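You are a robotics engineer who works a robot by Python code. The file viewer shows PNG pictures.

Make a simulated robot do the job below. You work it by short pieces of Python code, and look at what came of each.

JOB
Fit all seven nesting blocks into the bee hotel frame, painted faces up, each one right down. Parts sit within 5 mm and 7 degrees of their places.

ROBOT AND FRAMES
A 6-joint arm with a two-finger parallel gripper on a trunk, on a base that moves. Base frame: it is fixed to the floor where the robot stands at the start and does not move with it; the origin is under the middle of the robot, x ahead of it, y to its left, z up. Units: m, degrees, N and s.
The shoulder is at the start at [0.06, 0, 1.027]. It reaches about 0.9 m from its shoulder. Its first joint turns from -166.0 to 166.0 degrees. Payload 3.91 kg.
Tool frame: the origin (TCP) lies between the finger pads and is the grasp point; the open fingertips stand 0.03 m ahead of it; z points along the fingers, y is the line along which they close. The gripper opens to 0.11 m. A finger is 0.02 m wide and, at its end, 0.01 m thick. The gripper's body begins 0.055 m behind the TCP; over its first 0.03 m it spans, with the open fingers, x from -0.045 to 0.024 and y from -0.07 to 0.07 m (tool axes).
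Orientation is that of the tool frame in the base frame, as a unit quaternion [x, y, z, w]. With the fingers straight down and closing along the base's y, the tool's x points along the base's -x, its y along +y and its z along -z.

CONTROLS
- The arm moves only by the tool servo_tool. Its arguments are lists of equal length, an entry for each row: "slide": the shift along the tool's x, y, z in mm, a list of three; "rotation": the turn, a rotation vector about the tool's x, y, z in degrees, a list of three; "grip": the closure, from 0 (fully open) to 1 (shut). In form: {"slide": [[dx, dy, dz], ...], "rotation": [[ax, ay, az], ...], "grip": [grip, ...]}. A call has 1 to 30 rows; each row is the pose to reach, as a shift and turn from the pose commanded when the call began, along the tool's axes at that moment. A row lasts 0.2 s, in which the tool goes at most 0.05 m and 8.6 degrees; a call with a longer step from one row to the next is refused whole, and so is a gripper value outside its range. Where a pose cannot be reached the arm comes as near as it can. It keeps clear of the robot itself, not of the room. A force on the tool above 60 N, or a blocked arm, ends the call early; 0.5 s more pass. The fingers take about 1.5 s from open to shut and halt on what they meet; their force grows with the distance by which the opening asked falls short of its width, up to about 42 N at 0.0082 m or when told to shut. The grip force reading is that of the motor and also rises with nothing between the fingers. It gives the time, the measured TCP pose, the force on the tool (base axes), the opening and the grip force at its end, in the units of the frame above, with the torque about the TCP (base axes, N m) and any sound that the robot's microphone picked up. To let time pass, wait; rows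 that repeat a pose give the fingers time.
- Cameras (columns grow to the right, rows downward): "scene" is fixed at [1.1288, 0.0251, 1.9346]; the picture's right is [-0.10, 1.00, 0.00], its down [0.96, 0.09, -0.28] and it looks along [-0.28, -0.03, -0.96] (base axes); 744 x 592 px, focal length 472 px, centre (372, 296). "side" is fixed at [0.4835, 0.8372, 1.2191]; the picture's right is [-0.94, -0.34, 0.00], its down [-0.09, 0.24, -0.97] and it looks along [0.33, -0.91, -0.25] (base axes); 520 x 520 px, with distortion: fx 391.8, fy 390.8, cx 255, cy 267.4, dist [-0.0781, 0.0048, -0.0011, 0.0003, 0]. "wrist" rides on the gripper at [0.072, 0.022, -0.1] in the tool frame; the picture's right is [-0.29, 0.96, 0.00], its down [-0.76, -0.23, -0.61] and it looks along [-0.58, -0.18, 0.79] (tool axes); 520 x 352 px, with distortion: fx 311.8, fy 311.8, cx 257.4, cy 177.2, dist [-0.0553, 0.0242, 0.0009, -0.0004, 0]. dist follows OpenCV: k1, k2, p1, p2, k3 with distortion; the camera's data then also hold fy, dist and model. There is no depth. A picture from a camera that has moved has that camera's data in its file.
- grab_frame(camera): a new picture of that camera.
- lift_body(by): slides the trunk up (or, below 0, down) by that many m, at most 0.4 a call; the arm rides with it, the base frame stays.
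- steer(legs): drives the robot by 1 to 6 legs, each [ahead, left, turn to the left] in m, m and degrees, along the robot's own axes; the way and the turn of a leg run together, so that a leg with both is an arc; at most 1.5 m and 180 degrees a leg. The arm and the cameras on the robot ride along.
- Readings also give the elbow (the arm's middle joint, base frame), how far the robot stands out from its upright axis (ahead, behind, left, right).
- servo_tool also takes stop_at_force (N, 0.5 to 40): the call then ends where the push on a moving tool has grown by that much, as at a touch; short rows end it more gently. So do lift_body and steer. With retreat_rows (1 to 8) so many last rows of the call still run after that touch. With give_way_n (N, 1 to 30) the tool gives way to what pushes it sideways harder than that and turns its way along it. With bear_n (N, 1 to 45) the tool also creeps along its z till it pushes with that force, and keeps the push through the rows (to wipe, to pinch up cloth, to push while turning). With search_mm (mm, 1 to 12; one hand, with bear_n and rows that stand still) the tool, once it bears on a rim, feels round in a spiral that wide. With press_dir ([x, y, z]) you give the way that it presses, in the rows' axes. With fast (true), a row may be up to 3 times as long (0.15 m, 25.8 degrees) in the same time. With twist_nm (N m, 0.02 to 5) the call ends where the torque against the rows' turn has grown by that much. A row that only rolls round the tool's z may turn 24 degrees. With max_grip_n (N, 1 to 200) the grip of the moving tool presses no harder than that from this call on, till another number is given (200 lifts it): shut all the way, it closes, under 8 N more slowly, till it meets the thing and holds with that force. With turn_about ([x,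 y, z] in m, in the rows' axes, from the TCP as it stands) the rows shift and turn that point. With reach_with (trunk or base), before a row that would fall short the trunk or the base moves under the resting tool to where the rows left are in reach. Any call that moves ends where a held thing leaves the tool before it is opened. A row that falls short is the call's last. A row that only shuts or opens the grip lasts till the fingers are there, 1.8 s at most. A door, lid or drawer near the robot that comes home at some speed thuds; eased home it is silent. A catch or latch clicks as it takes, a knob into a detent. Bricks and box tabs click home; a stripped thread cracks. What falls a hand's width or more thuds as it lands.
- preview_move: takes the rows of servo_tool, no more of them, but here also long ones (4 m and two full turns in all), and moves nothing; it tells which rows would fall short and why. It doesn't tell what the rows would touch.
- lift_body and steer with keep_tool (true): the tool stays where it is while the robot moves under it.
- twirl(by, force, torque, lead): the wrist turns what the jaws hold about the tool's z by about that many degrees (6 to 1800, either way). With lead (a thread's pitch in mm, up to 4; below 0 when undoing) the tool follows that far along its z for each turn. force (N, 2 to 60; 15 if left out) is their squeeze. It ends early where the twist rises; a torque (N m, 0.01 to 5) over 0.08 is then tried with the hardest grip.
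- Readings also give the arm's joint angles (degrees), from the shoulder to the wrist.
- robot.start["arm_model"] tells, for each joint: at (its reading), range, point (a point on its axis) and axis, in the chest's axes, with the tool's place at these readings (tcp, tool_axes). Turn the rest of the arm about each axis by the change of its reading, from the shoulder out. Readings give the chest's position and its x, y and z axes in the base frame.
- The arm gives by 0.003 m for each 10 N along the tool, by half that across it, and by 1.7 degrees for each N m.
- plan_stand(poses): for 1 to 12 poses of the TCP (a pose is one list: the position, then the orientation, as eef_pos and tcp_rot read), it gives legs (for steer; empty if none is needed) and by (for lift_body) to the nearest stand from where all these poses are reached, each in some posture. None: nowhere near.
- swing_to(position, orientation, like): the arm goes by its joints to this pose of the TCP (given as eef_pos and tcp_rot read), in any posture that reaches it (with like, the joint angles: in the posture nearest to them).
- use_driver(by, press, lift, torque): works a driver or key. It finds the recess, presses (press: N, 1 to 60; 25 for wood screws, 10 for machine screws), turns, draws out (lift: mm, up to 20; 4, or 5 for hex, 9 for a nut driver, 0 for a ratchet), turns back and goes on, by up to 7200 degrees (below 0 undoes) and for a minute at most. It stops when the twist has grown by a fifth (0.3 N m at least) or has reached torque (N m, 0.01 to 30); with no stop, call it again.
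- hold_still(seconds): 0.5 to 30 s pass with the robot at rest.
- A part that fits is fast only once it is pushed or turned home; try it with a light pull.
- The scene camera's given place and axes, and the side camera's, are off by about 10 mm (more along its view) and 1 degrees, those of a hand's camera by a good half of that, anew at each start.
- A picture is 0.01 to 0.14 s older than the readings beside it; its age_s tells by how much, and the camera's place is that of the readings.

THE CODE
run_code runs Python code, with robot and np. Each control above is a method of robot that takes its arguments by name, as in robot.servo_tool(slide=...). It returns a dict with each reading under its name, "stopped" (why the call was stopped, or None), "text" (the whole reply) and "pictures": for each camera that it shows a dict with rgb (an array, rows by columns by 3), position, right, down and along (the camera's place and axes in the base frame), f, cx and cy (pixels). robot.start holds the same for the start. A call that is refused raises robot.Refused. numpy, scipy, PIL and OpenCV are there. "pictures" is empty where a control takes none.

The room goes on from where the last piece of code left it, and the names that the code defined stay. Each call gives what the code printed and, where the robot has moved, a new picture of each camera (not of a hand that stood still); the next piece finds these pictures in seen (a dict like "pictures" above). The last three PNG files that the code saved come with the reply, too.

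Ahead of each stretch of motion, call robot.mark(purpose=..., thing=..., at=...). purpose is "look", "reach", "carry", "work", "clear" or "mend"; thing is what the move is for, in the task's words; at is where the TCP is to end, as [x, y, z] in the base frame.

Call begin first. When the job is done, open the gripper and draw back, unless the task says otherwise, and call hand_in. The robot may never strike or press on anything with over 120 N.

Request:
begin()

```text
The code runs in /workdir/runs/start0.
clock: 0.0
eef_pos: [0.3534, -0.2819, 1.0663]
tcp_rot: [0.0, 1.0, 0.0, 0.0]
force: [-0.6, 0.5, -0.3]
wrist_torque: [0.0, -0.01, 0.0]
width: 0.1099
grasp_force: 0.0
joint angles: [43.9, 18.6, 0.0, 85.3, 0.0, 76.2, -43.9]
elbow: [0.1243, -0.0585, 1.3825]
trunk travel left (down, up): [-0.467, 0.123]
robot x, y, heading: [-0.0054, 0.0006, 0.1]
stands out: [0.408, 0.296, 0.296, 0.352]
chest position: [-0.001, -0.0002, 1.0271]
chest axes: [[1.0, 0.0, -0.0003], [0.0, 1.0, 0.0001], [0.0003, -0.0001, 1.0]]
at 0 s; pictures: scene, wrist, side
```

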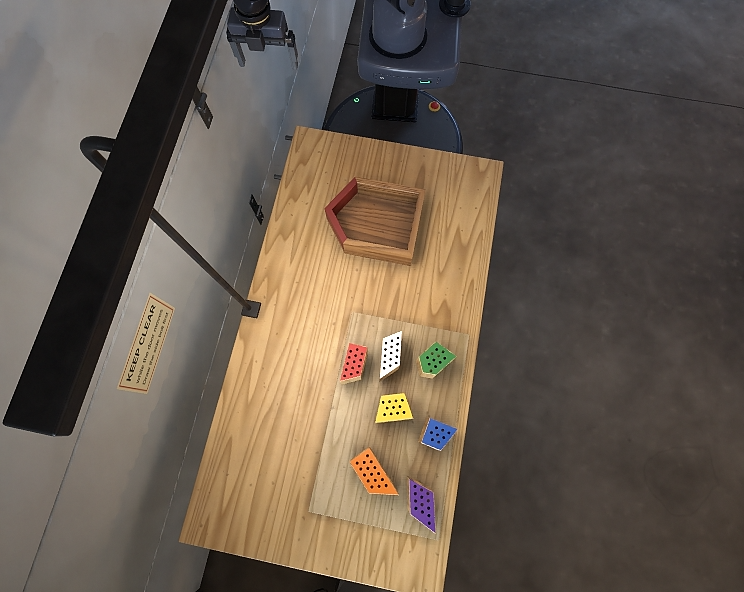

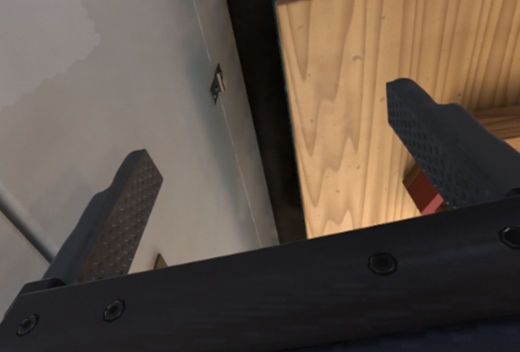

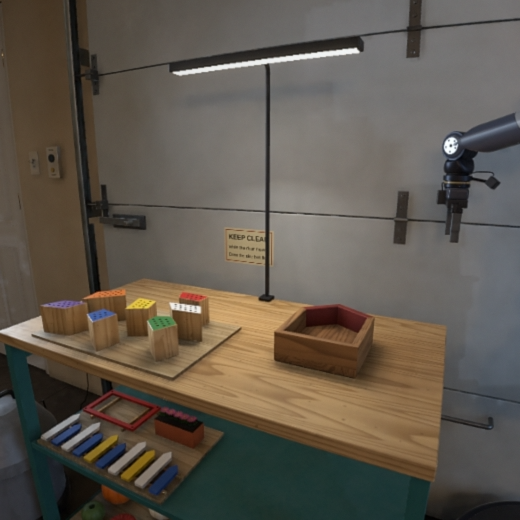

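```python
import cv2
from PIL import Image
print(robot.start.keys())
print(robot.start['arm_model'])
P=robot.start['pictures']
for k,v in P.items():
    print(k,{a:b for a,b in v.items() if a!='rgb'})
def crop(img,x0,y0,x1,y1,s,name):
    c=cv2.resize(img[y0:y1,x0:x1],None,fx=s,fy=s,interpolation=cv2.INTER_CUBIC)
    Image.fromarray(c).save(name)
crop(P['scene']['rgb'],320,310,480,550,6,'a.png')
crop(P['scene']['rgb'],310,160,440,280,8,'b.png')
crop(P['side']['rgb'],20,270,400,390,4,'c.png')
```

```text
dict_keys(['stopped', 'text', 'clock', 'eef_pos', 'tcp_rot', 'force', 'wrist_torque', 'width', 'grasp_force', 'joint angles', 'elbow', 'trunk travel left (down, up)', 'robot x, y, heading', 'stands out', 'chest position', 'chest axes', 'pictures', 'arm_model'])
{'at': [43.94, 18.57, 0.0, 85.28, 0.0, 76.15, -43.94], 'range': [[-164.0, 164.0], [-84.0, 118.0], [0.0, 0.0], [2.0, 152.0], [-164.0, 164.0], [-115.0, 115.0], [-172.0, 172.0]], 'point': [[0.0597, 0.0001, -0.1655], [0.0597, 0.0001, 0.0002], [0.0847, -0.024, 0.1037], [0.1226, -0.0605, 0.3548], [0.1926, -0.128, 0.3], [0.3523, -0.2819, 0.2454], [0.3524, -0.2819, 0.1754]], 'axis': [[0.0003, -0.0001, -1.0], [0.6939, 0.7201, 0.0001], [0.0, 0.0, 0.0], [0.6939, 0.7201, 0.0001], [0.6992, -0.6737, -0.2391], [0.6939, 0.7201, 0.0001], [0.0003, -0.0001, -1.0]], 'slides': [False, False, False, False, False, False, False], 'tcp': [0.3524, -0.2819, 0.0404], 'tool_axes': [[-1.0, -0.0001, -0.0003], [-0.0001, 1.0, -0.0001], [0.0003, -0.0001, -1.0]]}
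scene {'position': array([1.1288, 0.0251, 1.9346]), 'right': array([-0.0983,  0.9952,  0.    ]), 'down': array([ 0.9557,  0.0944, -0.2787]), 'along': array([-0.2774, -0.0274, -0.9604]), 'f': 472.4, 'cx': 372.0, 'cy': 296.0, 'age_s': 0.082}
wrist {'position': array([ 0.2815, -0.2586,  1.1668]), 'right': array([ 2.887e-01,  9.574e-01, -3.000e-04]), 'down': array([ 0.7607, -0.2291,  0.6074]), 'along': array([ 0.5815, -0.1756, -0.7944]), 'f': 311.8, 'cx': 257.4, 'cy': 177.2, 'fy': 311.8, 'dist': array([-0.0553,  0.0242,  0.0009, -0.0004,  0.    ]), 'model': 'radial', 'age_s': 0.024}
side {'position': array([0.4835, 0.8372, 1.2191]), 'right': array([-0.9396, -0.3423,  0.    ]), 'down': array([-0.0861,  0.2363, -0.9679]), 'along': array([ 0.3313, -0.9094, -0.2515]), 'f': 391.8, 'cx': 255.0, 'cy': 267.4, 'fy': 390.8, 'dist': array([-0.0781,  0.0048, -0.0011,  0.0003,  0.    ]), 'model': 'radial', 'age_s': 0.107}
at 0 s; pictures: a.png, b.png, c.png
```

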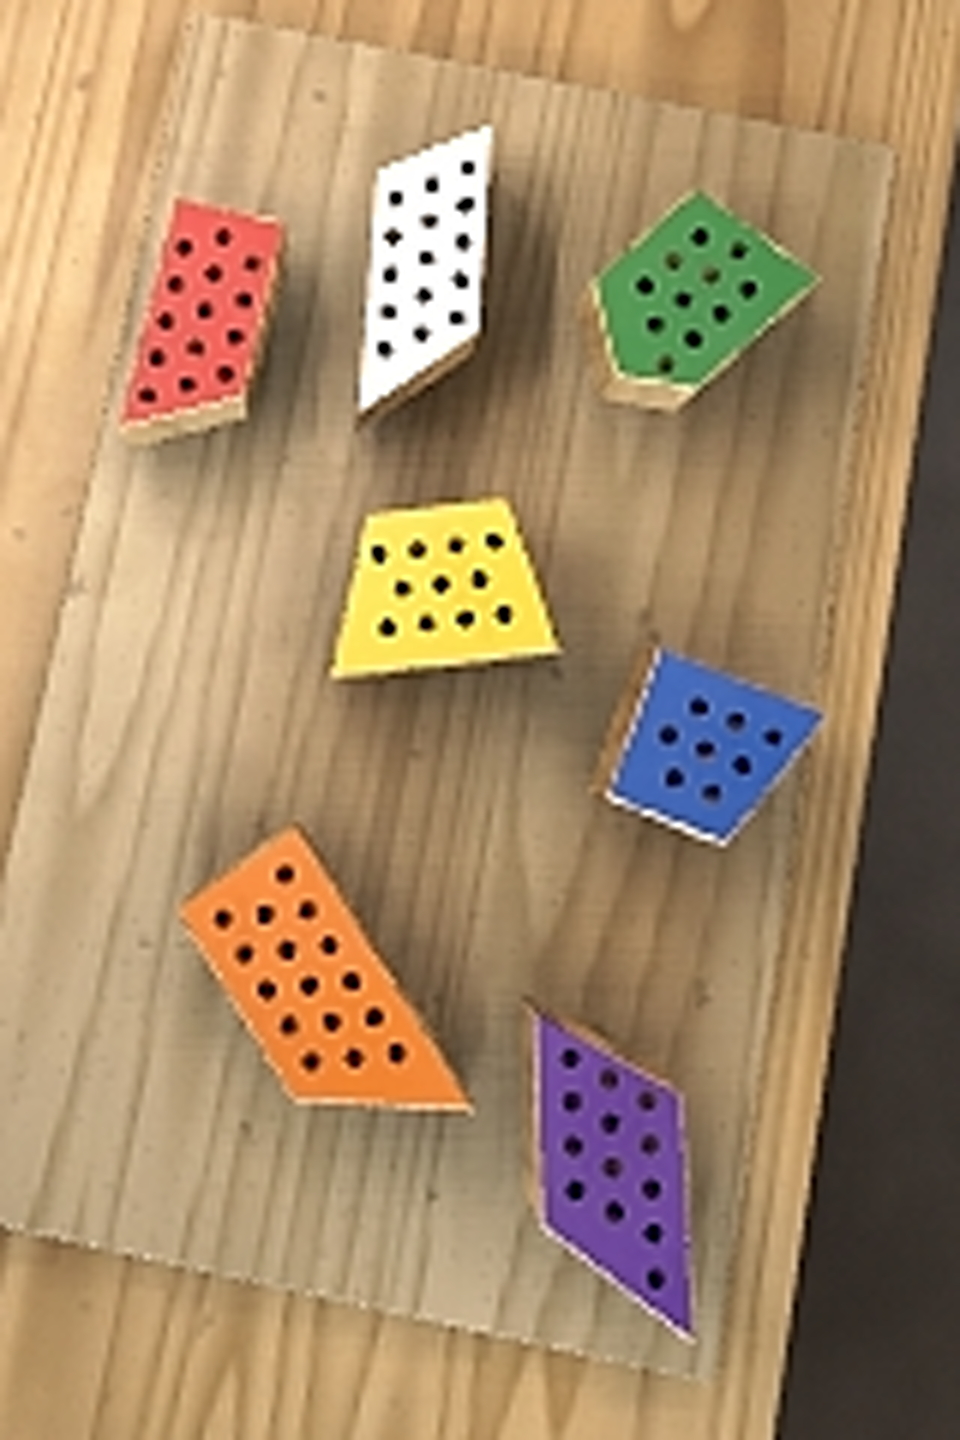

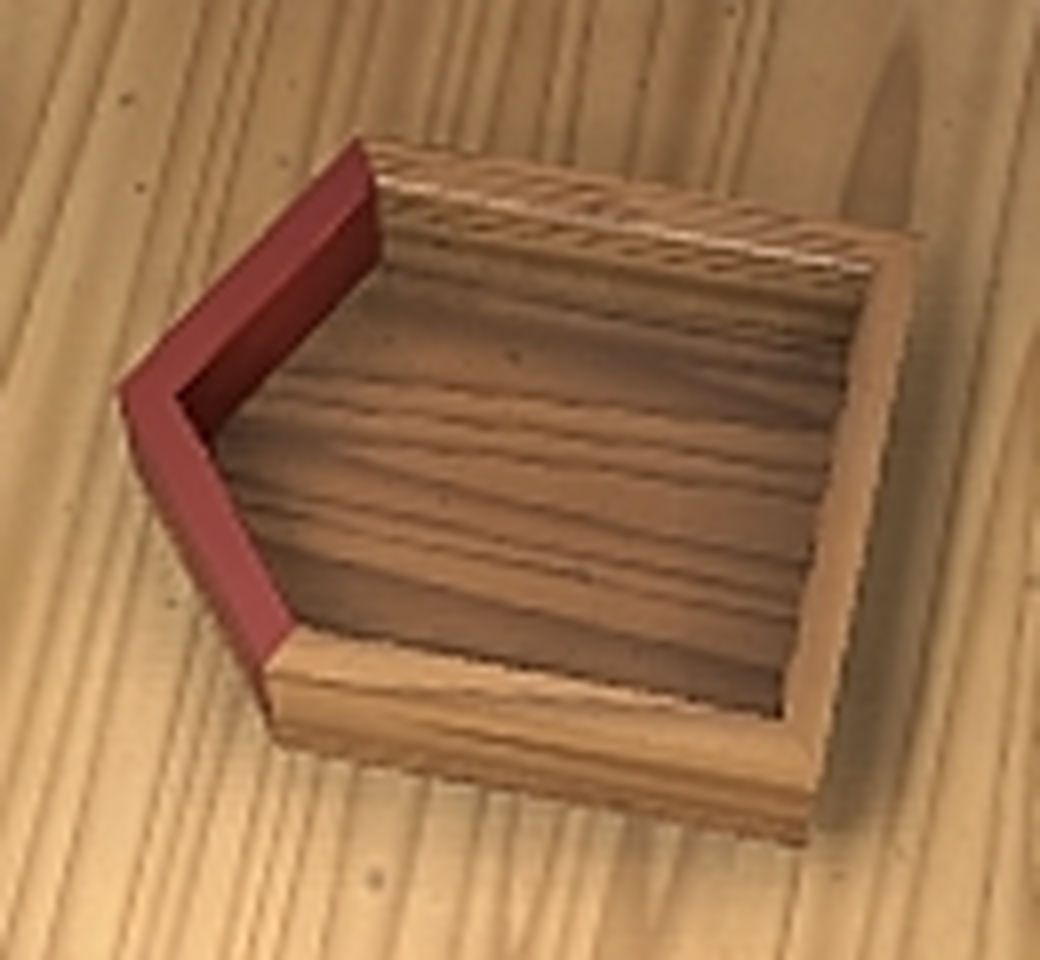

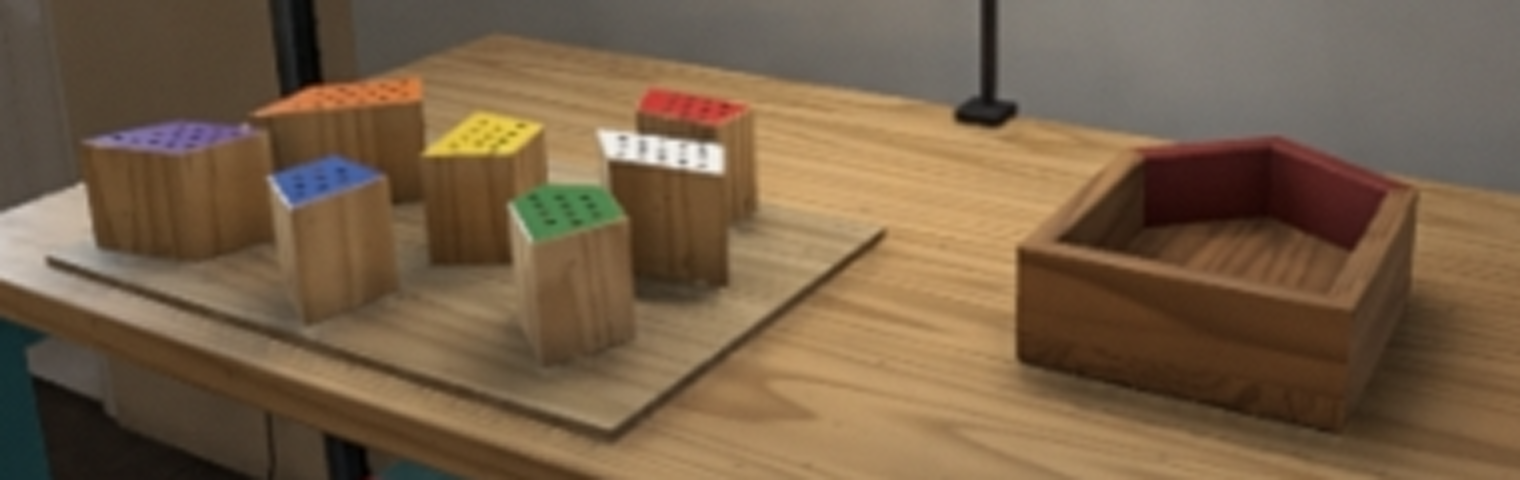

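```python
from scipy.spatial.transform import Rotation as Rot
from scipy.optimize import least_squares
def grab(cam,n=1):
    ims=[]
    for i in range(n):
        r=robot.grab_frame(camera=cam); p=r['pictures'][cam]; ims.append(p['rgb'].astype(np.float32))
    p=dict(p); p['rgb']=np.clip(np.mean(ims,0)+.5,0,255).astype(np.uint8); p['avg']=np.mean(ims,0)
    p['sd']=np.std(ims,0).mean()
    return p
S0=grab('scene',6); D0=grab('side',6); W0=grab('wrist',4)
print(S0['sd'],D0['sd'],W0['sd'])
def K(c): return np.array([[c['f'],0,c['cx']],[0,c.get('fy',c['f']),c['cy']],[0,0,1.]])
def Rc(c):
    R=np.array([c['right'],c['down'],c['along']]).T
    u,s,vt=np.linalg.svd(R); return u@vt
def ray(c,uv):
    uv=np.array(uv,float).reshape(-1,1,2)
    n=cv2.undistortPointsIter(uv,K(c),np.array(c.get('dist',np.zeros(5))),None,None,(3,30,1e-9)).reshape(-1,2) if hasattr(cv2,'undistortPointsIter') else cv2.undistortPoints(uv,K(c),np.array(c.get('dist',np.zeros(5)))).reshape(-1,2)
    d=np.c_[n,np.ones(len(n))]@Rc(c).T
    return d/np.linalg.norm(d,axis=1)[:,None]
def onz(c,uv,z):
    d=ray(c,uv); return c['position']+d*((z-c['position'][2])/d[:,2])[:,None]
def proj(c,X):
    X=np.array(X,float).reshape(-1,3); q=(X-c['position'])@Rc(c)
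    x=q[:,0]/q[:,2]; y=q[:,1]/q[:,2]
    k1,k2,p1,p2,k3=c.get('dist',np.zeros(5)); r2=x*x+y*y; g=1+k1*r2+k2*r2**2+k3*r2**3
    xd=x*g+2*p1*x*y+p2*(r2+2*x*x); yd=y*g+p1*(r2+2*y*y)+2*p2*x*y
    return np.c_[c['f']*xd+c['cx'],c.get('fy',c['f'])*yd+c['cy']]
def tri(c1,u1,c2,u2):
    d1=ray(c1,u1)[0]; d2=ray(c2,u2)[0]
    t=np.linalg.lstsq(np.c_[d1,-d2],c2['position']-c1['position'],rcond=None)[0]
    a=c1['position']+t[0]*d1; b=c2['position']+t[1]*d2
    return (a+b)/2,a-b
np.set_printoptions(precision=4,suppress=True,linewidth=160)
A=lambda x,y:(320+(x+.5)/6-.5,310+(y+.5)/6-.5)
B=lambda x,y:(310+(x+.5)/8-.5,160+(y+.5)/8-.5)
C=lambda x,y:(20+(x+.5)/4-.5,270+(y+.5)/4-.5)
pairs={'fr top outer near-left(+x,+y)':(B(822,762),C(1018,247)),'fr top (-x,+y)':(B(920,238),C(1352,308)),'fr apex':(B(118,390),C(1278,137)),
'fr eave -x':(B(360,136),C(1418,190)),'fr eave +x':(B(263,667),C(1128,149)),'fr bot +x+y':(B(806,845),C(1018,358)),
'board -x+y':(A(893,150),C(612,430)),'board -x-y':(A(190,15),C(885,229)),'board +x+y':(A(708,1383),C(48,258)),
'green':(A(820,278),C(532,242)),'white':(A(492,125),C(724,173)),'white2':(A(360,412),C(598,130)),'blue':(A(822,713),C(293,208)),'yellow':(A(560,652),C(424,155)),'purple':(A(693,1340),C(82,144)),'orange':(A(472,1110),C(251,115)),
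'table -x+y':((503,161),(436,478)),'table -x-y':((296,126),(446,325)),'table +x-y':((179,542),C(497,35))}
for k,(a,b) in pairs.items(): print(k,*tri(S0,a,D0,b))
crop(S0['rgb'],330,320,470,460,8,'a.png')
crop(S0['rgb'],330,410,470,550,8,'b.png')
crop(D0['rgb'],20,270,260,390,6,'c.png')
```

```text
0.6652925 0.6627937 3.627634
fr top outer near-left(+x,+y) [0.7119 0.0821 0.8711] [-0.0042 -0.002   0.0016]
fr top (-x,+y) [0.533  0.0989 0.8711] [-0.0025 -0.0008  0.0013]
fr apex [ 0.607  -0.1454  0.869 ] [ 0.0003  0.0001 -0.0001]
fr eave -x [ 0.5127 -0.08    0.8692] [-0.0014 -0.0004  0.0008]
fr eave +x [ 0.6944 -0.09    0.8692] [ 0.0004  0.0001 -0.0002]
fr bot +x+y [0.7123 0.0821 0.8034] [-0.0017 -0.0008  0.0006]
board -x+y [0.8782 0.2358 0.8083] [-0.0015 -0.0011  0.0001]
board -x-y [ 0.8485 -0.0541  0.8057] [ 0.0007  0.0004 -0.0002]
board +x+y [1.3344 0.1865 0.8065] [0.0028 0.0031 0.001 ]
green [0.9461 0.1964 0.8844] [-0.0011 -0.0008  0.0001]
white [0.8995 0.0698 0.8838] [ 0.0002  0.0001 -0.    ]
white2 [1.011  0.03   0.8833] [ 0.001   0.0007 -0.0001]
blue [1.1012 0.2043 0.8835] [0.0003 0.0003 0.    ]
yellow [1.0878 0.1084 0.8834] [0.0035 0.0028 0.0001]
purple [1.3077 0.1695 0.8824] [0.0032 0.0034 0.001 ]
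orange [1.243  0.0894 0.8841] [0.0033 0.0031 0.0006]
table -x+y [0.3828 0.3158 0.7834] [-0.0134 -0.0041  0.0077]
table -x-y [ 0.3265 -0.2681  0.7974] [ 0.0023  0.0003 -0.0017]
table +x-y [ 1.3912 -0.3749  0.7975] [ 0.011   0.0083 -0.0003]
at 0 s; pictures: a.png, b.png, c.png
```

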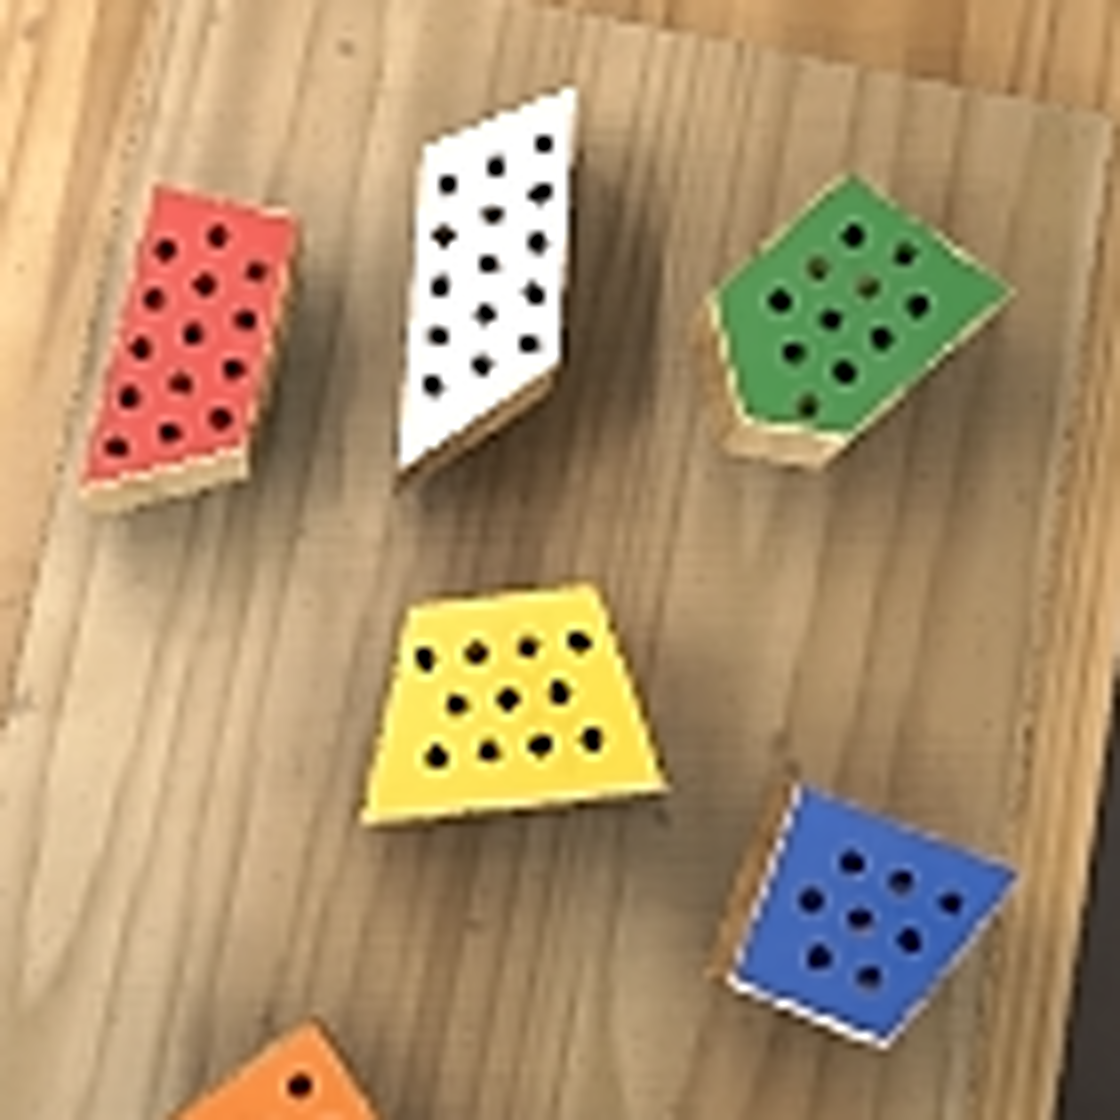

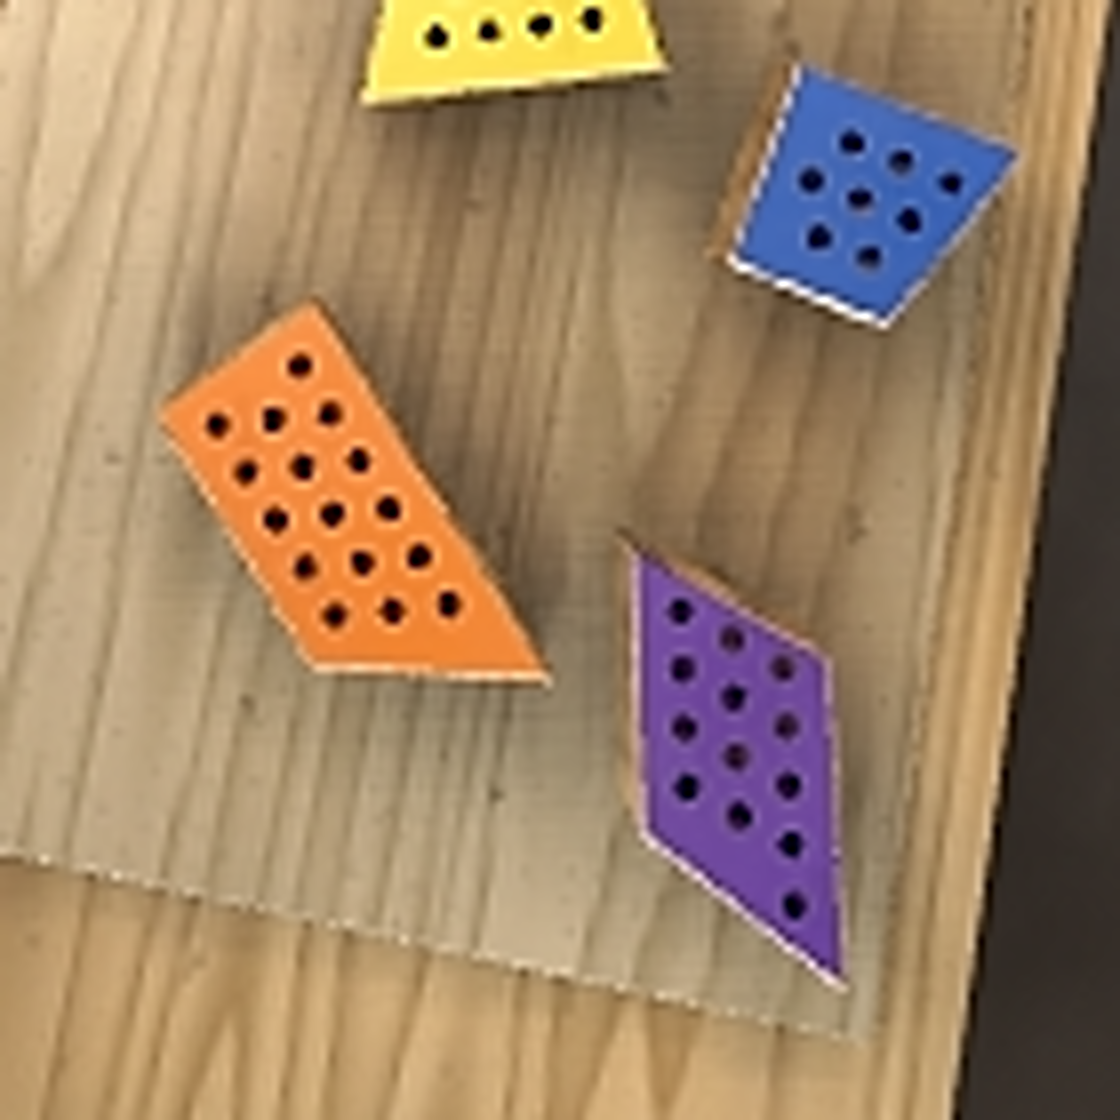

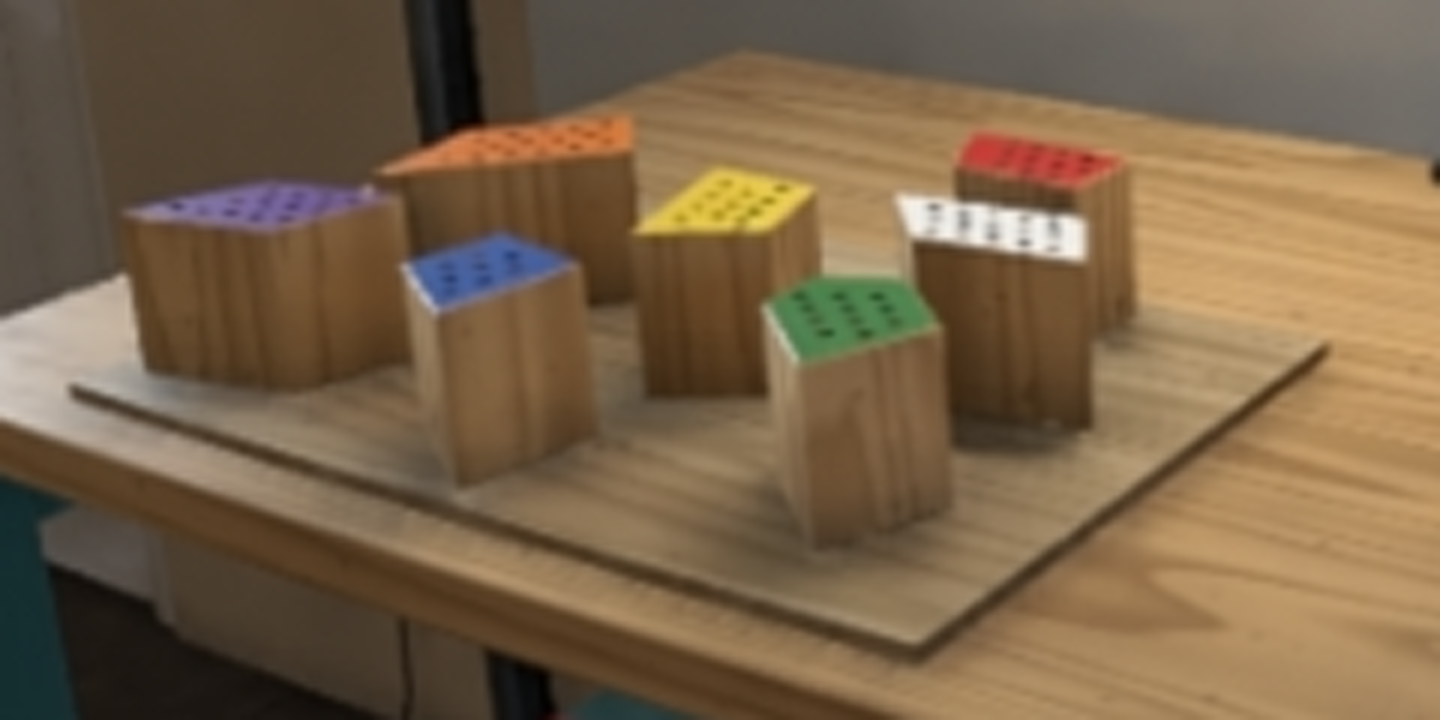

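```python
A1=lambda x,y:(330+(x+.5)/8-.5,320+(y+.5)/8-.5)
A2=lambda x,y:(330+(x+.5)/8-.5,410+(y+.5)/8-.5)
px={'red':[A1(*p) for p in [(155,183),(300,212),(246,452),(80,487)]],
'white':[A1(*p) for p in [(425,148),(578,86),(560,362),(397,475)]],
'green':[A1(*p) for p in [(851,172),(1017,290),(845,440),(745,422),(708,300)]],
'yellow':[A1(*p) for p in [(410,605),(594,583),(667,790),(361,826)]],
'blue':[A1(*p) for p in [(797,783),(1021,872),(886,1050),(727,985)]],
'orange':[A2(*p) for p in [(313,298),(552,684),(314,671),(158,410)]],
'purple':[A2(*p) for p in [(633,548),(829,660),(847,993),(641,834)]]}
def desc(p):
    p=np.array(p)[:,:2]; e=np.roll(p,-1,0)-p; L=np.linalg.norm(e,axis=1); a=np.degrees(np.arctan2(e[:,1],e[:,0]))
    area=.5*np.sum(p[:,0]*np.roll(p[:,1],-1)-p[:,1]*np.roll(p[:,0],-1))
    ang=180-np.abs((a-np.roll(a,1)+180)%360-180)
    print('  len',np.round(L*1000,1),'dir',np.round(a,1),'ang',np.round(ang,1),'area',round(area*1e6))
    return area
tot=0;poly0={}
for k,v in px.items():
    p=onz(S0,v,0.883); poly0[k]=p; print(k,p.mean(0)); tot+=desc(p)
fin=onz(S0,[B(*p) for p in [(376,183),(868,270),(783,718),(298,626),(176,400)]],0.870); print(fin); desc(fin); print(tot*1e6)
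fout=onz(S0,[B(*p) for p in [(360,136),(920,238),(822,762),(263,667),(118,390)]],0.870); print(fout); desc(fout)
print(tri(S0,B(210,450),D0,C(1272,217)))
crop(S0['rgb'],315,165,435,275,9,'a.png')
crop(D0['rgb'],265,290,385,385,9,'b.png')
```

```text
red [ 0.9793 -0.03    0.883 ]
  len [41.7 68.6 46.7 87. ] dir [ 84.2  -6.8 -72.5 172.7] ang [ 91.5  89.  114.2  65.2] area -3271
white [0.9528 0.0502 0.883 ]
  len [47.  78.5 55.1 91.9] dir [ 117.9    1.   -50.  -179.5] ang [117.5  63.  129.1  50.4] area -3596
green [0.9596 0.1467 0.883 ]
  len [56.2 64.8 27.9 35.1 54.9] dir [  59.1  -44.4  -94.6 -159.   136.9] ang [102.2  76.5 129.8 115.6 115.9] area -3680
yellow [1.0703 0.0653 0.883 ]
  len [50.7 57.9 83.  59.8] dir [102.3  24.4 -77.9 172.6] ang [109.7 102.1  77.7  70.5] area -3777
blue [1.1186 0.1632 0.883 ]
  len [63.6 59.2 44.7 55.9] dir [  74.3  -34.3 -105.9  164.3] ang [ 90.1  71.3 108.4  90.2] area -3031
orange [1.2102 0.0315 0.883 ]
  len [113.4  61.5  75.9  49.5] dir [  38.7  -87.3 -141.5  130.2] ang [ 88.5  54.  125.7  91.7] area -4698
purple [1.2583 0.1405 0.883 ]
  len [57.  78.3 63.2 68.4] dir [  67.2    6.9 -120.1 -173.9] ang [ 61.1 119.7  53.  126.2] area -3680
[[ 0.5283 -0.0733  0.87  ]
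 [ 0.5435  0.0832  0.87  ]
 [ 0.696   0.0684  0.87  ]
 [ 0.6806 -0.0808  0.87  ]
 [ 0.6092 -0.1269  0.87  ]]
  len [157.3 153.3 149.9  85.   97. ] dir [  84.5   -5.6  -95.9 -147.1  146.5] ang [118.   90.   89.7 128.8 113.6] area -27250
-25733.70265813886
[[ 0.5122 -0.0802  0.87  ]
 [ 0.5307  0.0987  0.87  ]
 [ 0.709   0.0812  0.87  ]
 [ 0.695  -0.0898  0.87  ]
 [ 0.6076 -0.1452  0.87  ]]
  len [179.8 179.2 171.5 103.5 115.4] dir [  84.1   -5.6  -94.7 -147.6  145.7] ang [118.4  90.3  90.9 127.1 113.3] area -37281
(array([ 0.6037, -0.1203,  0.8233]), array([-0.0013, -0.0004,  0.0007]))
at 0 s; pictures: a.png, b.png
```

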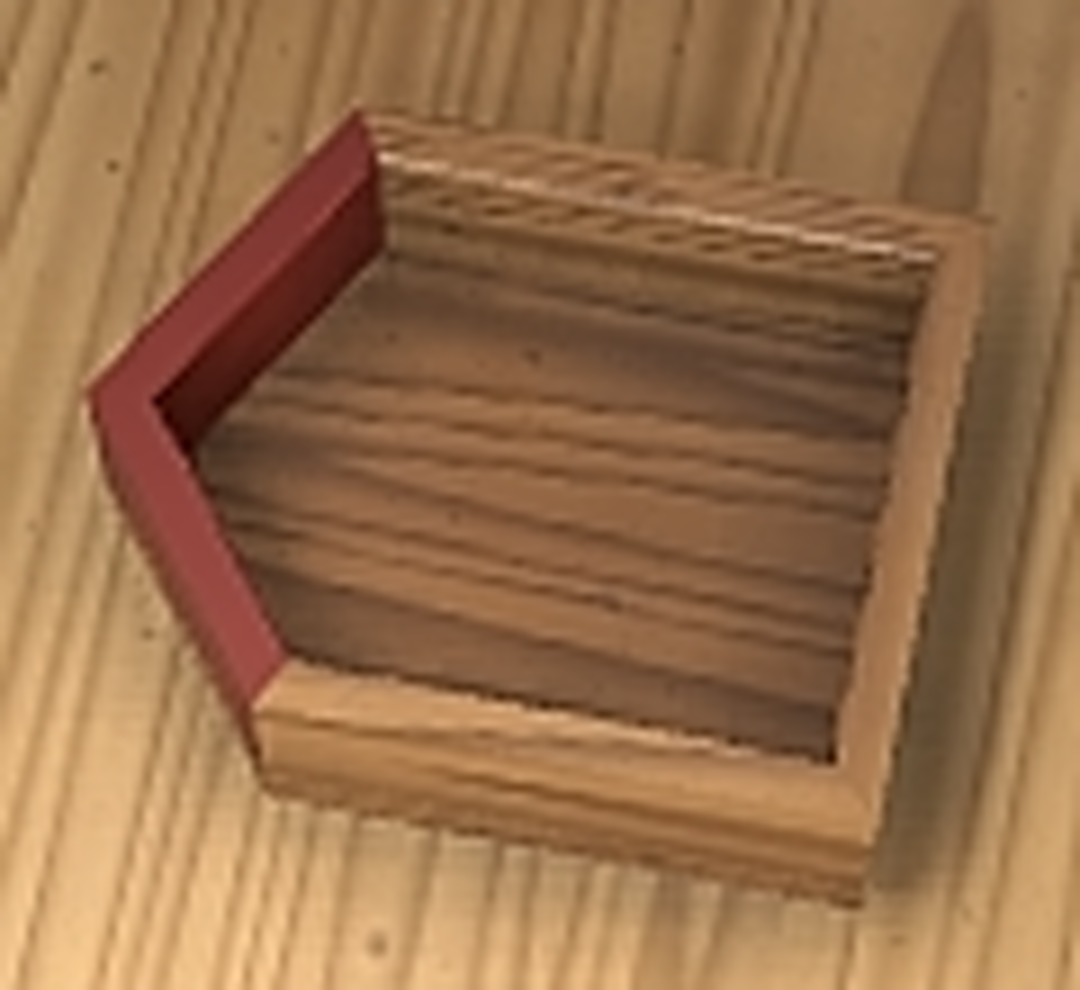

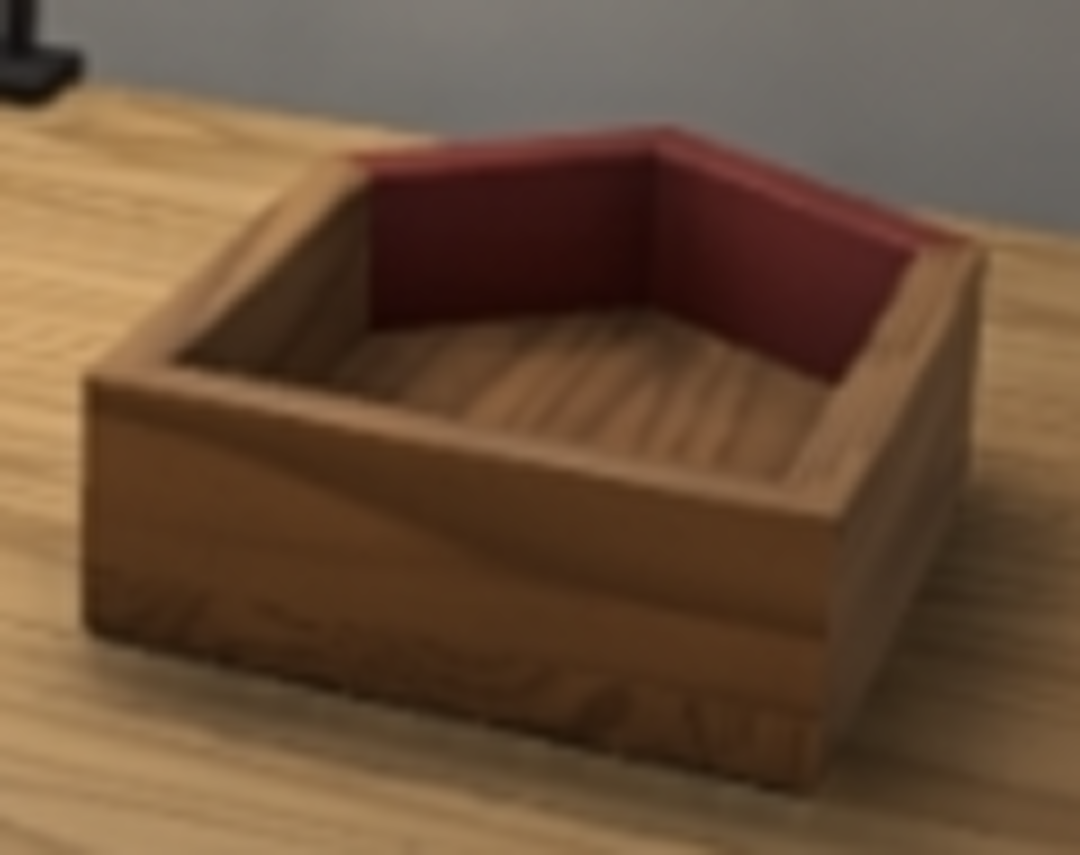

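```python
print(W0['position'],W0['right'],W0['along'])
def Rpsi(psi): return Rot.from_euler('z',psi,degrees=True)*Rot.from_quat([0,1,0,0])
poses=[[1.21,0.03,0.895,*Rpsi(38.6).as_quat()],[1.258,0.14,0.895,*Rpsi(-173.5).as_quat()],[0.555,-0.06,0.905,*Rpsi(-95.6).as_quat()],[0.61,-0.09,0.905,*Rpsi(-95.6).as_quat()],[0.61,-0.09,1.02,*Rpsi(-95.6).as_quat()],[1.21,0.03,1.02,*Rpsi(38.6).as_quat()],[1.07,0.065,0.895,*Rpsi(102.2).as_quat()],[0.96,0.147,0.895,*Rpsi(-43.7).as_quat()]]
r=robot.plan_stand(poses=[[float(a) for a in p] for p in poses]); print(r['text'])
print('lamp',tri(S0,(35,432),D0,(172,68)), 'pole',tri(S0,(252,308),D0,(266,297)))
print('table edge',onz(S0,[(503,161),(473,380),(443,590),(296,126),(179,542)],0.802))
crop(S0['rgb'],200,0,520,180,4,'a.png')
crop(D0['rgb'],0,260,520,520,3,'b.png')
crop(W0['rgb'],0,0,520,352,3,'c.png')
```

```text
[ 0.2815 -0.2586  1.1668] [ 0.2887  0.9574 -0.0003] [ 0.5815 -0.1756 -0.7944]
legs: None
by: None
lamp (array([ 1.1542, -0.2658,  1.5109]), array([ 0.0046,  0.0024, -0.0014])) pole (array([ 0.8616, -0.2991,  0.8086]), array([ 0.0031,  0.0015, -0.0012]))
table edge [[ 0.3858  0.3101  0.802 ]
 [ 0.9848  0.2518  0.802 ]
 [ 1.4311  0.2058  0.802 ]
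 [ 0.3314 -0.2665  0.802 ]
 [ 1.3957 -0.3691  0.802 ]]
at 0 s; pictures: scene, wrist, side, a.png, b.png, c.png
```

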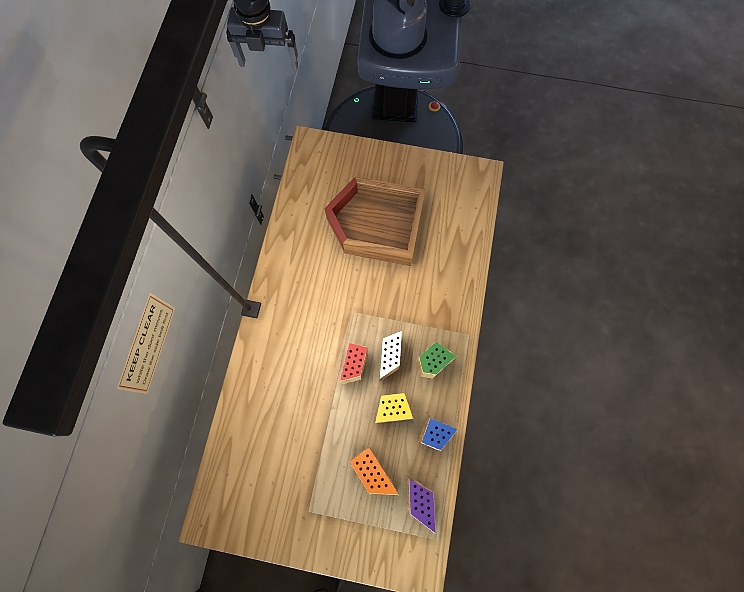

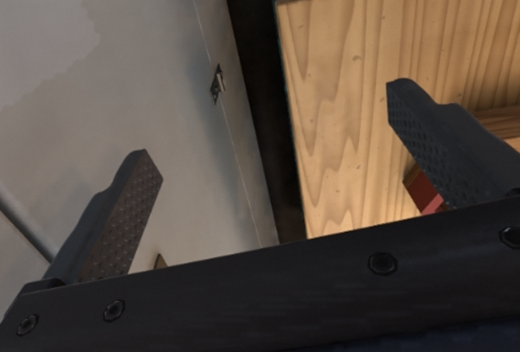

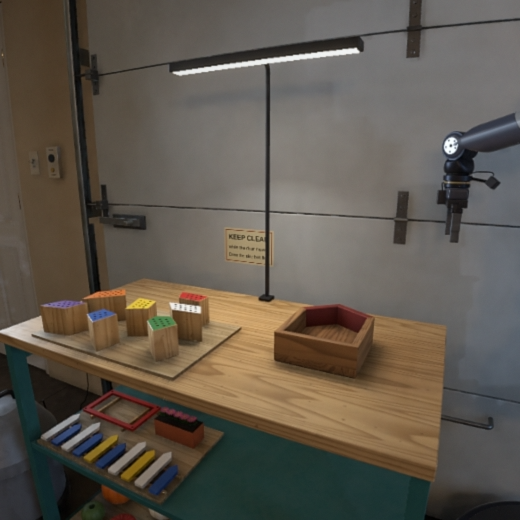

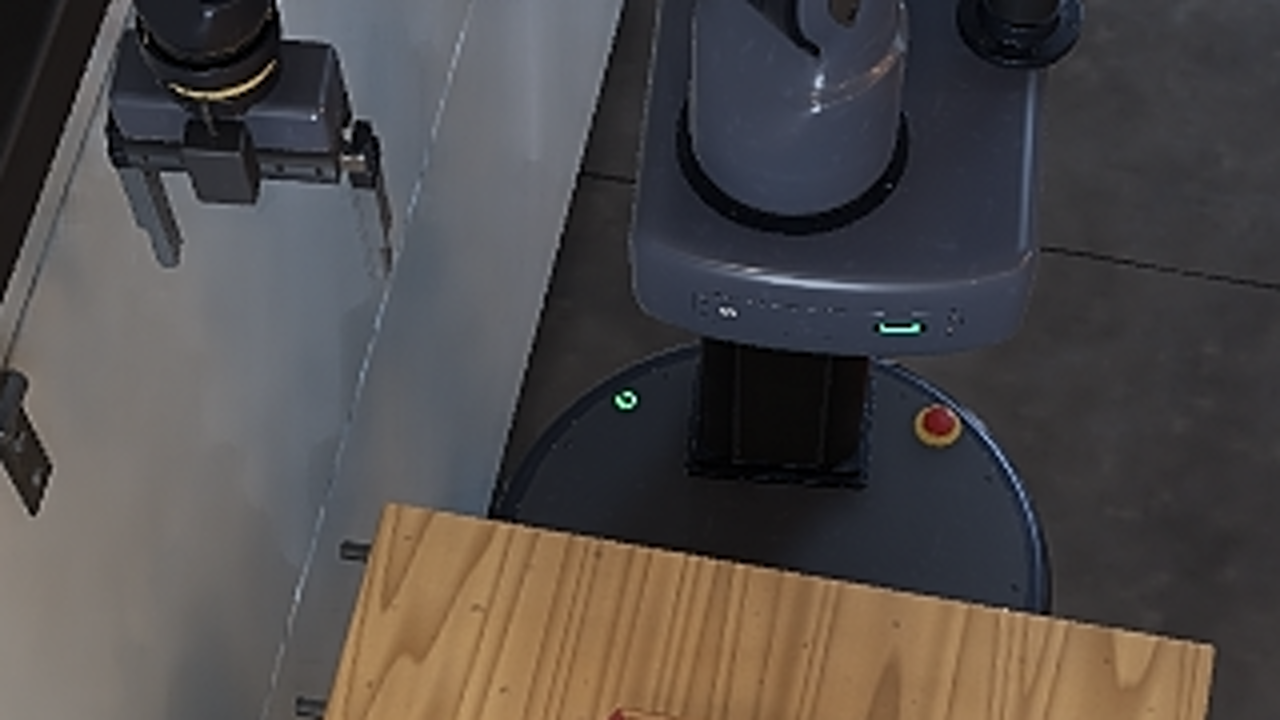

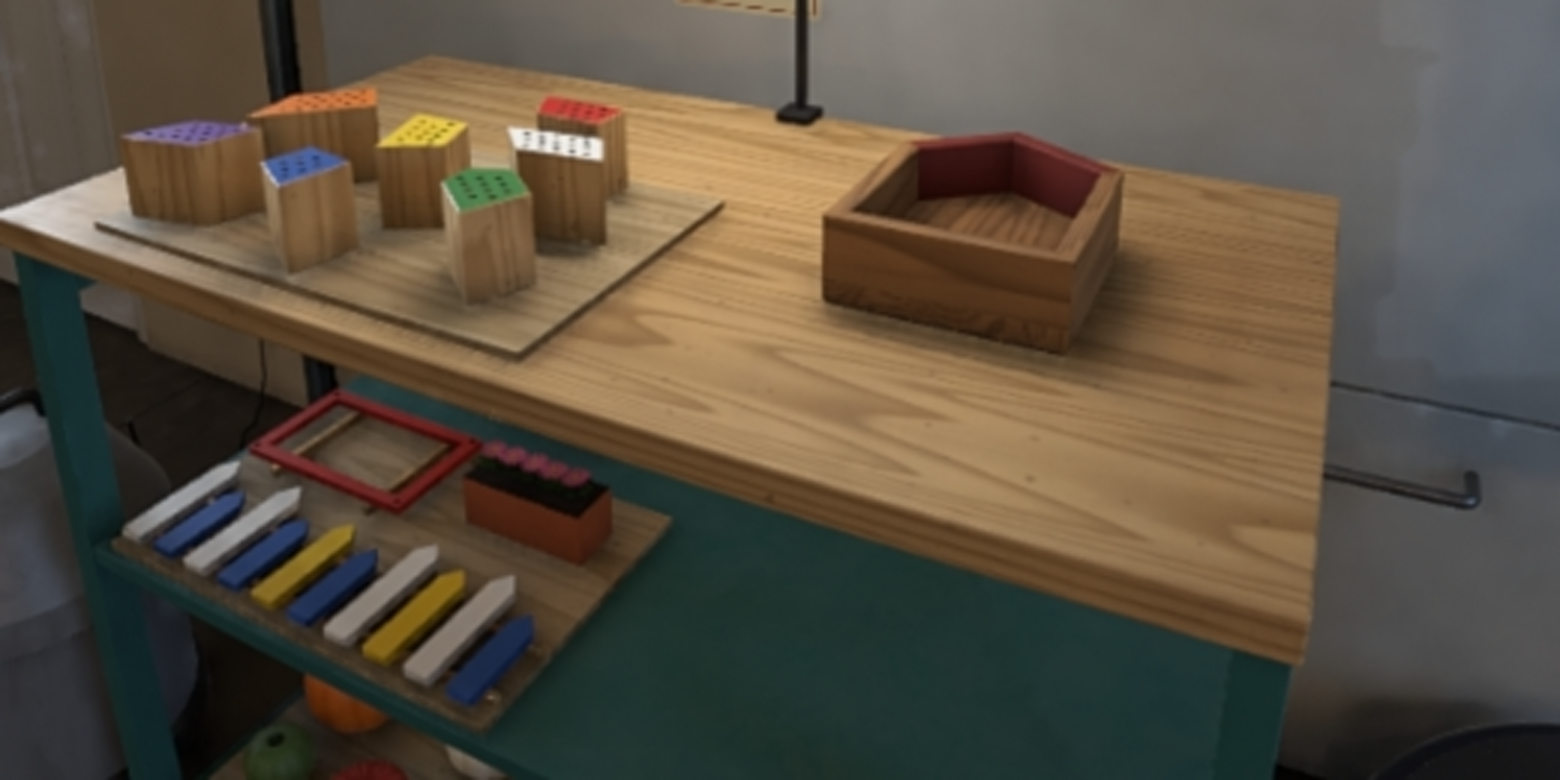

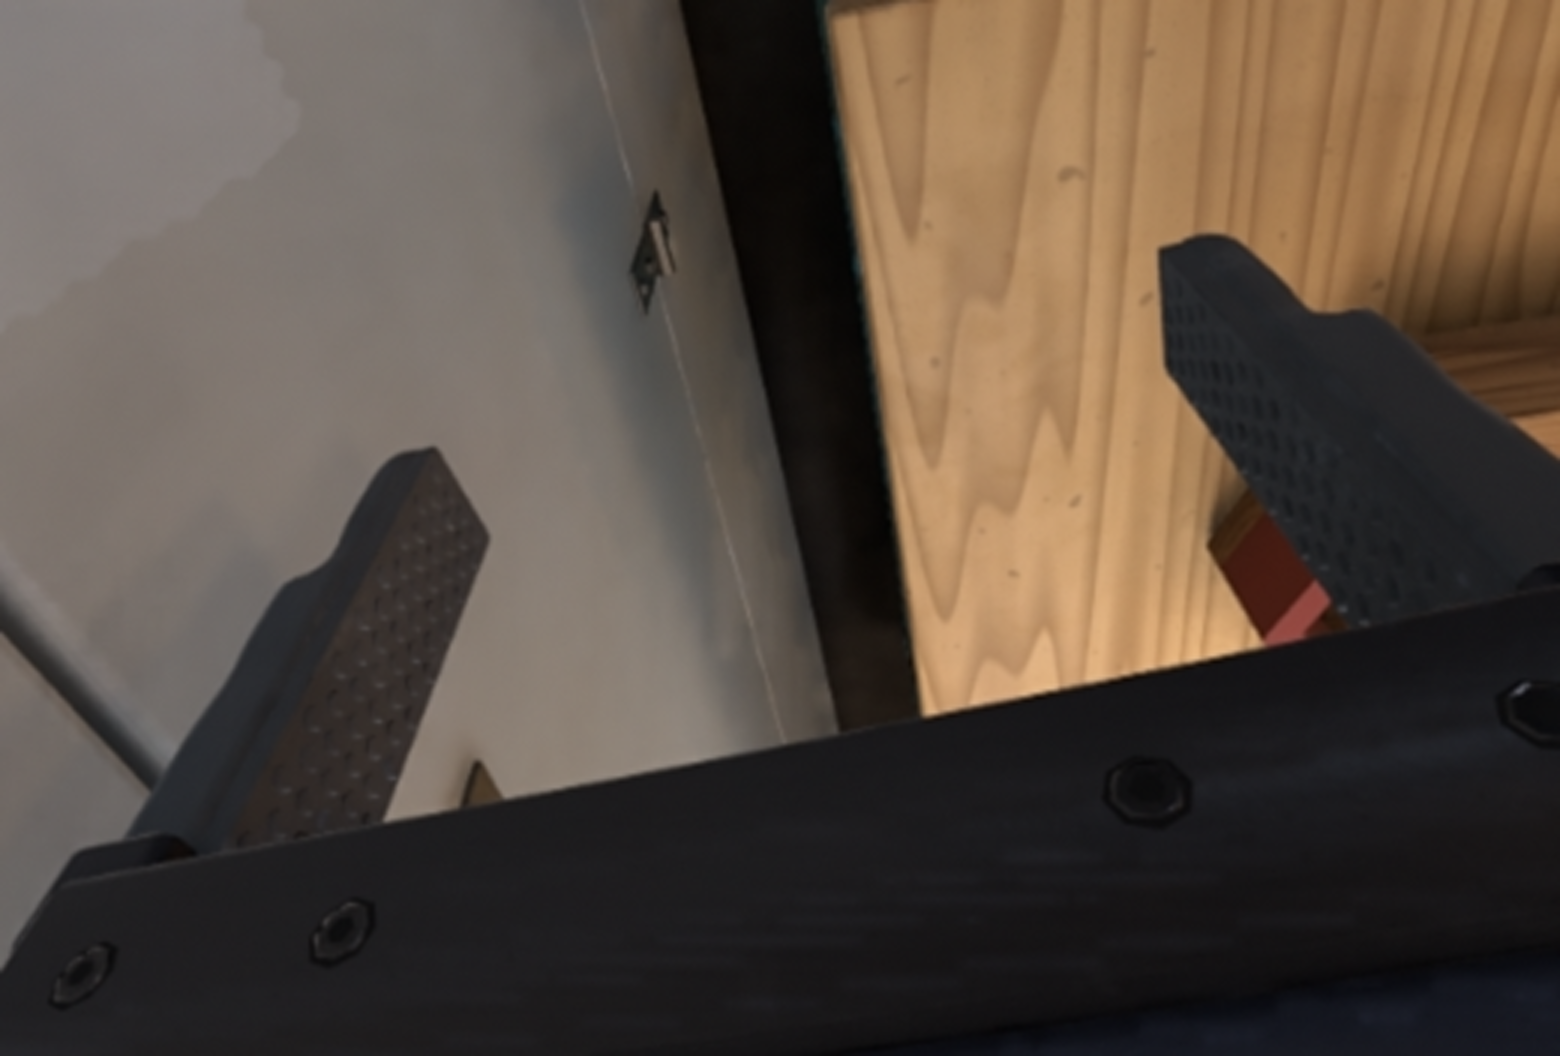

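```python
def show(r):
    print({k:r.get(k) for k in ['stopped','clock','eef_pos','tcp_rot','force','wrist_torque','width','grasp_force','joint angles','robot x, y, heading','chest position']})
robot.mark(purpose='reach',thing='nesting blocks',at=[0.49,0.26,1.066])
r=robot.steer(legs=[[0.0,0.347,-5.65],[0.0,0.581,-90]])
print(r['text'])
```

```text
clock: 5.9
eef_pos: [0.1079, 0.3567, 1.0674]
tcp_rot: [0.742, 0.671, 0.0, 0.0]
force: [0.8, -0.3, -1.1]
wrist_torque: [0.01, 0.07, 0.03]
width: 0.1099
grasp_force: 0.1
joint angles: [44.0, 18.5, 0.0, 85.3, 0.0, 76.1, -44.0]
elbow: [0.3543, 0.5624, 1.383]
trunk travel left (down, up): [-0.467, 0.123]
robot x, y, heading: [0.4218, 0.6786, -95.7]
stands out: [0.407, 0.296, 0.296, 0.351]
chest position: [0.4234, 0.6788, 1.027]
chest axes: [[-0.0996, -0.995, -0.0003], [0.995, -0.0996, -0.0009], [0.0008, -0.0004, 1.0]]
cut short: leg 2
at 6 s; pictures: scene, wrist, side
```

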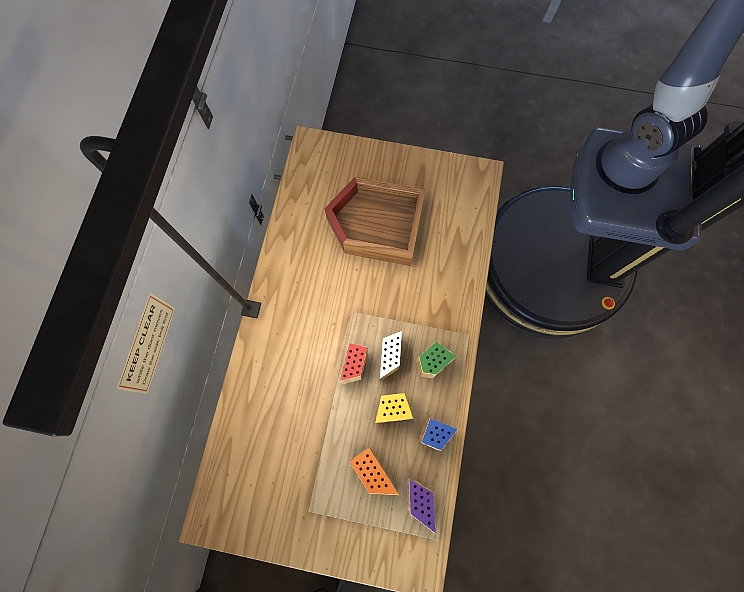

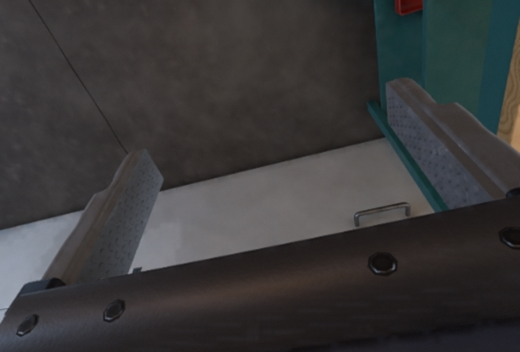

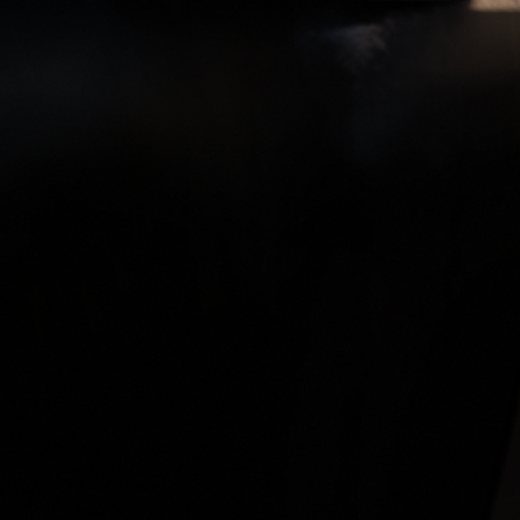

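```python
print(r['stopped'])
LOG=[('start',robot.start),('corner',r)]
robot.mark(purpose='reach',thing='nesting blocks',at=[0.49,0.26,1.066])
r=robot.steer(legs=[[0.058,0.395,0]])
print(r['text'])
LOG.append(('stand',r))
```

```text
None
clock: 8.4
eef_pos: [0.4903, 0.2588, 1.0679]
tcp_rot: [0.742, 0.67, 0.0, 0.0]
force: [0.2, 0.1, -1.0]
wrist_torque: [0.01, -0.01, 0.03]
width: 0.1099
grasp_force: 0.0
joint angles: [43.9, 18.5, 0.0, 85.3, 0.0, 76.1, -43.9]
elbow: [0.7382, 0.4646, 1.382]
trunk travel left (down, up): [-0.467, 0.123]
robot x, y, heading: [0.8097, 0.5823, -95.9]
stands out: [0.408, 0.296, 0.296, 0.352]
chest position: [0.8077, 0.5813, 1.0264]
chest axes: [[-0.1015, -0.9948, -0.0003], [0.9948, -0.1015, 0.0004], [-0.0004, -0.0003, 1.0]]
at 8 s; pictures: scene, wrist, side
```

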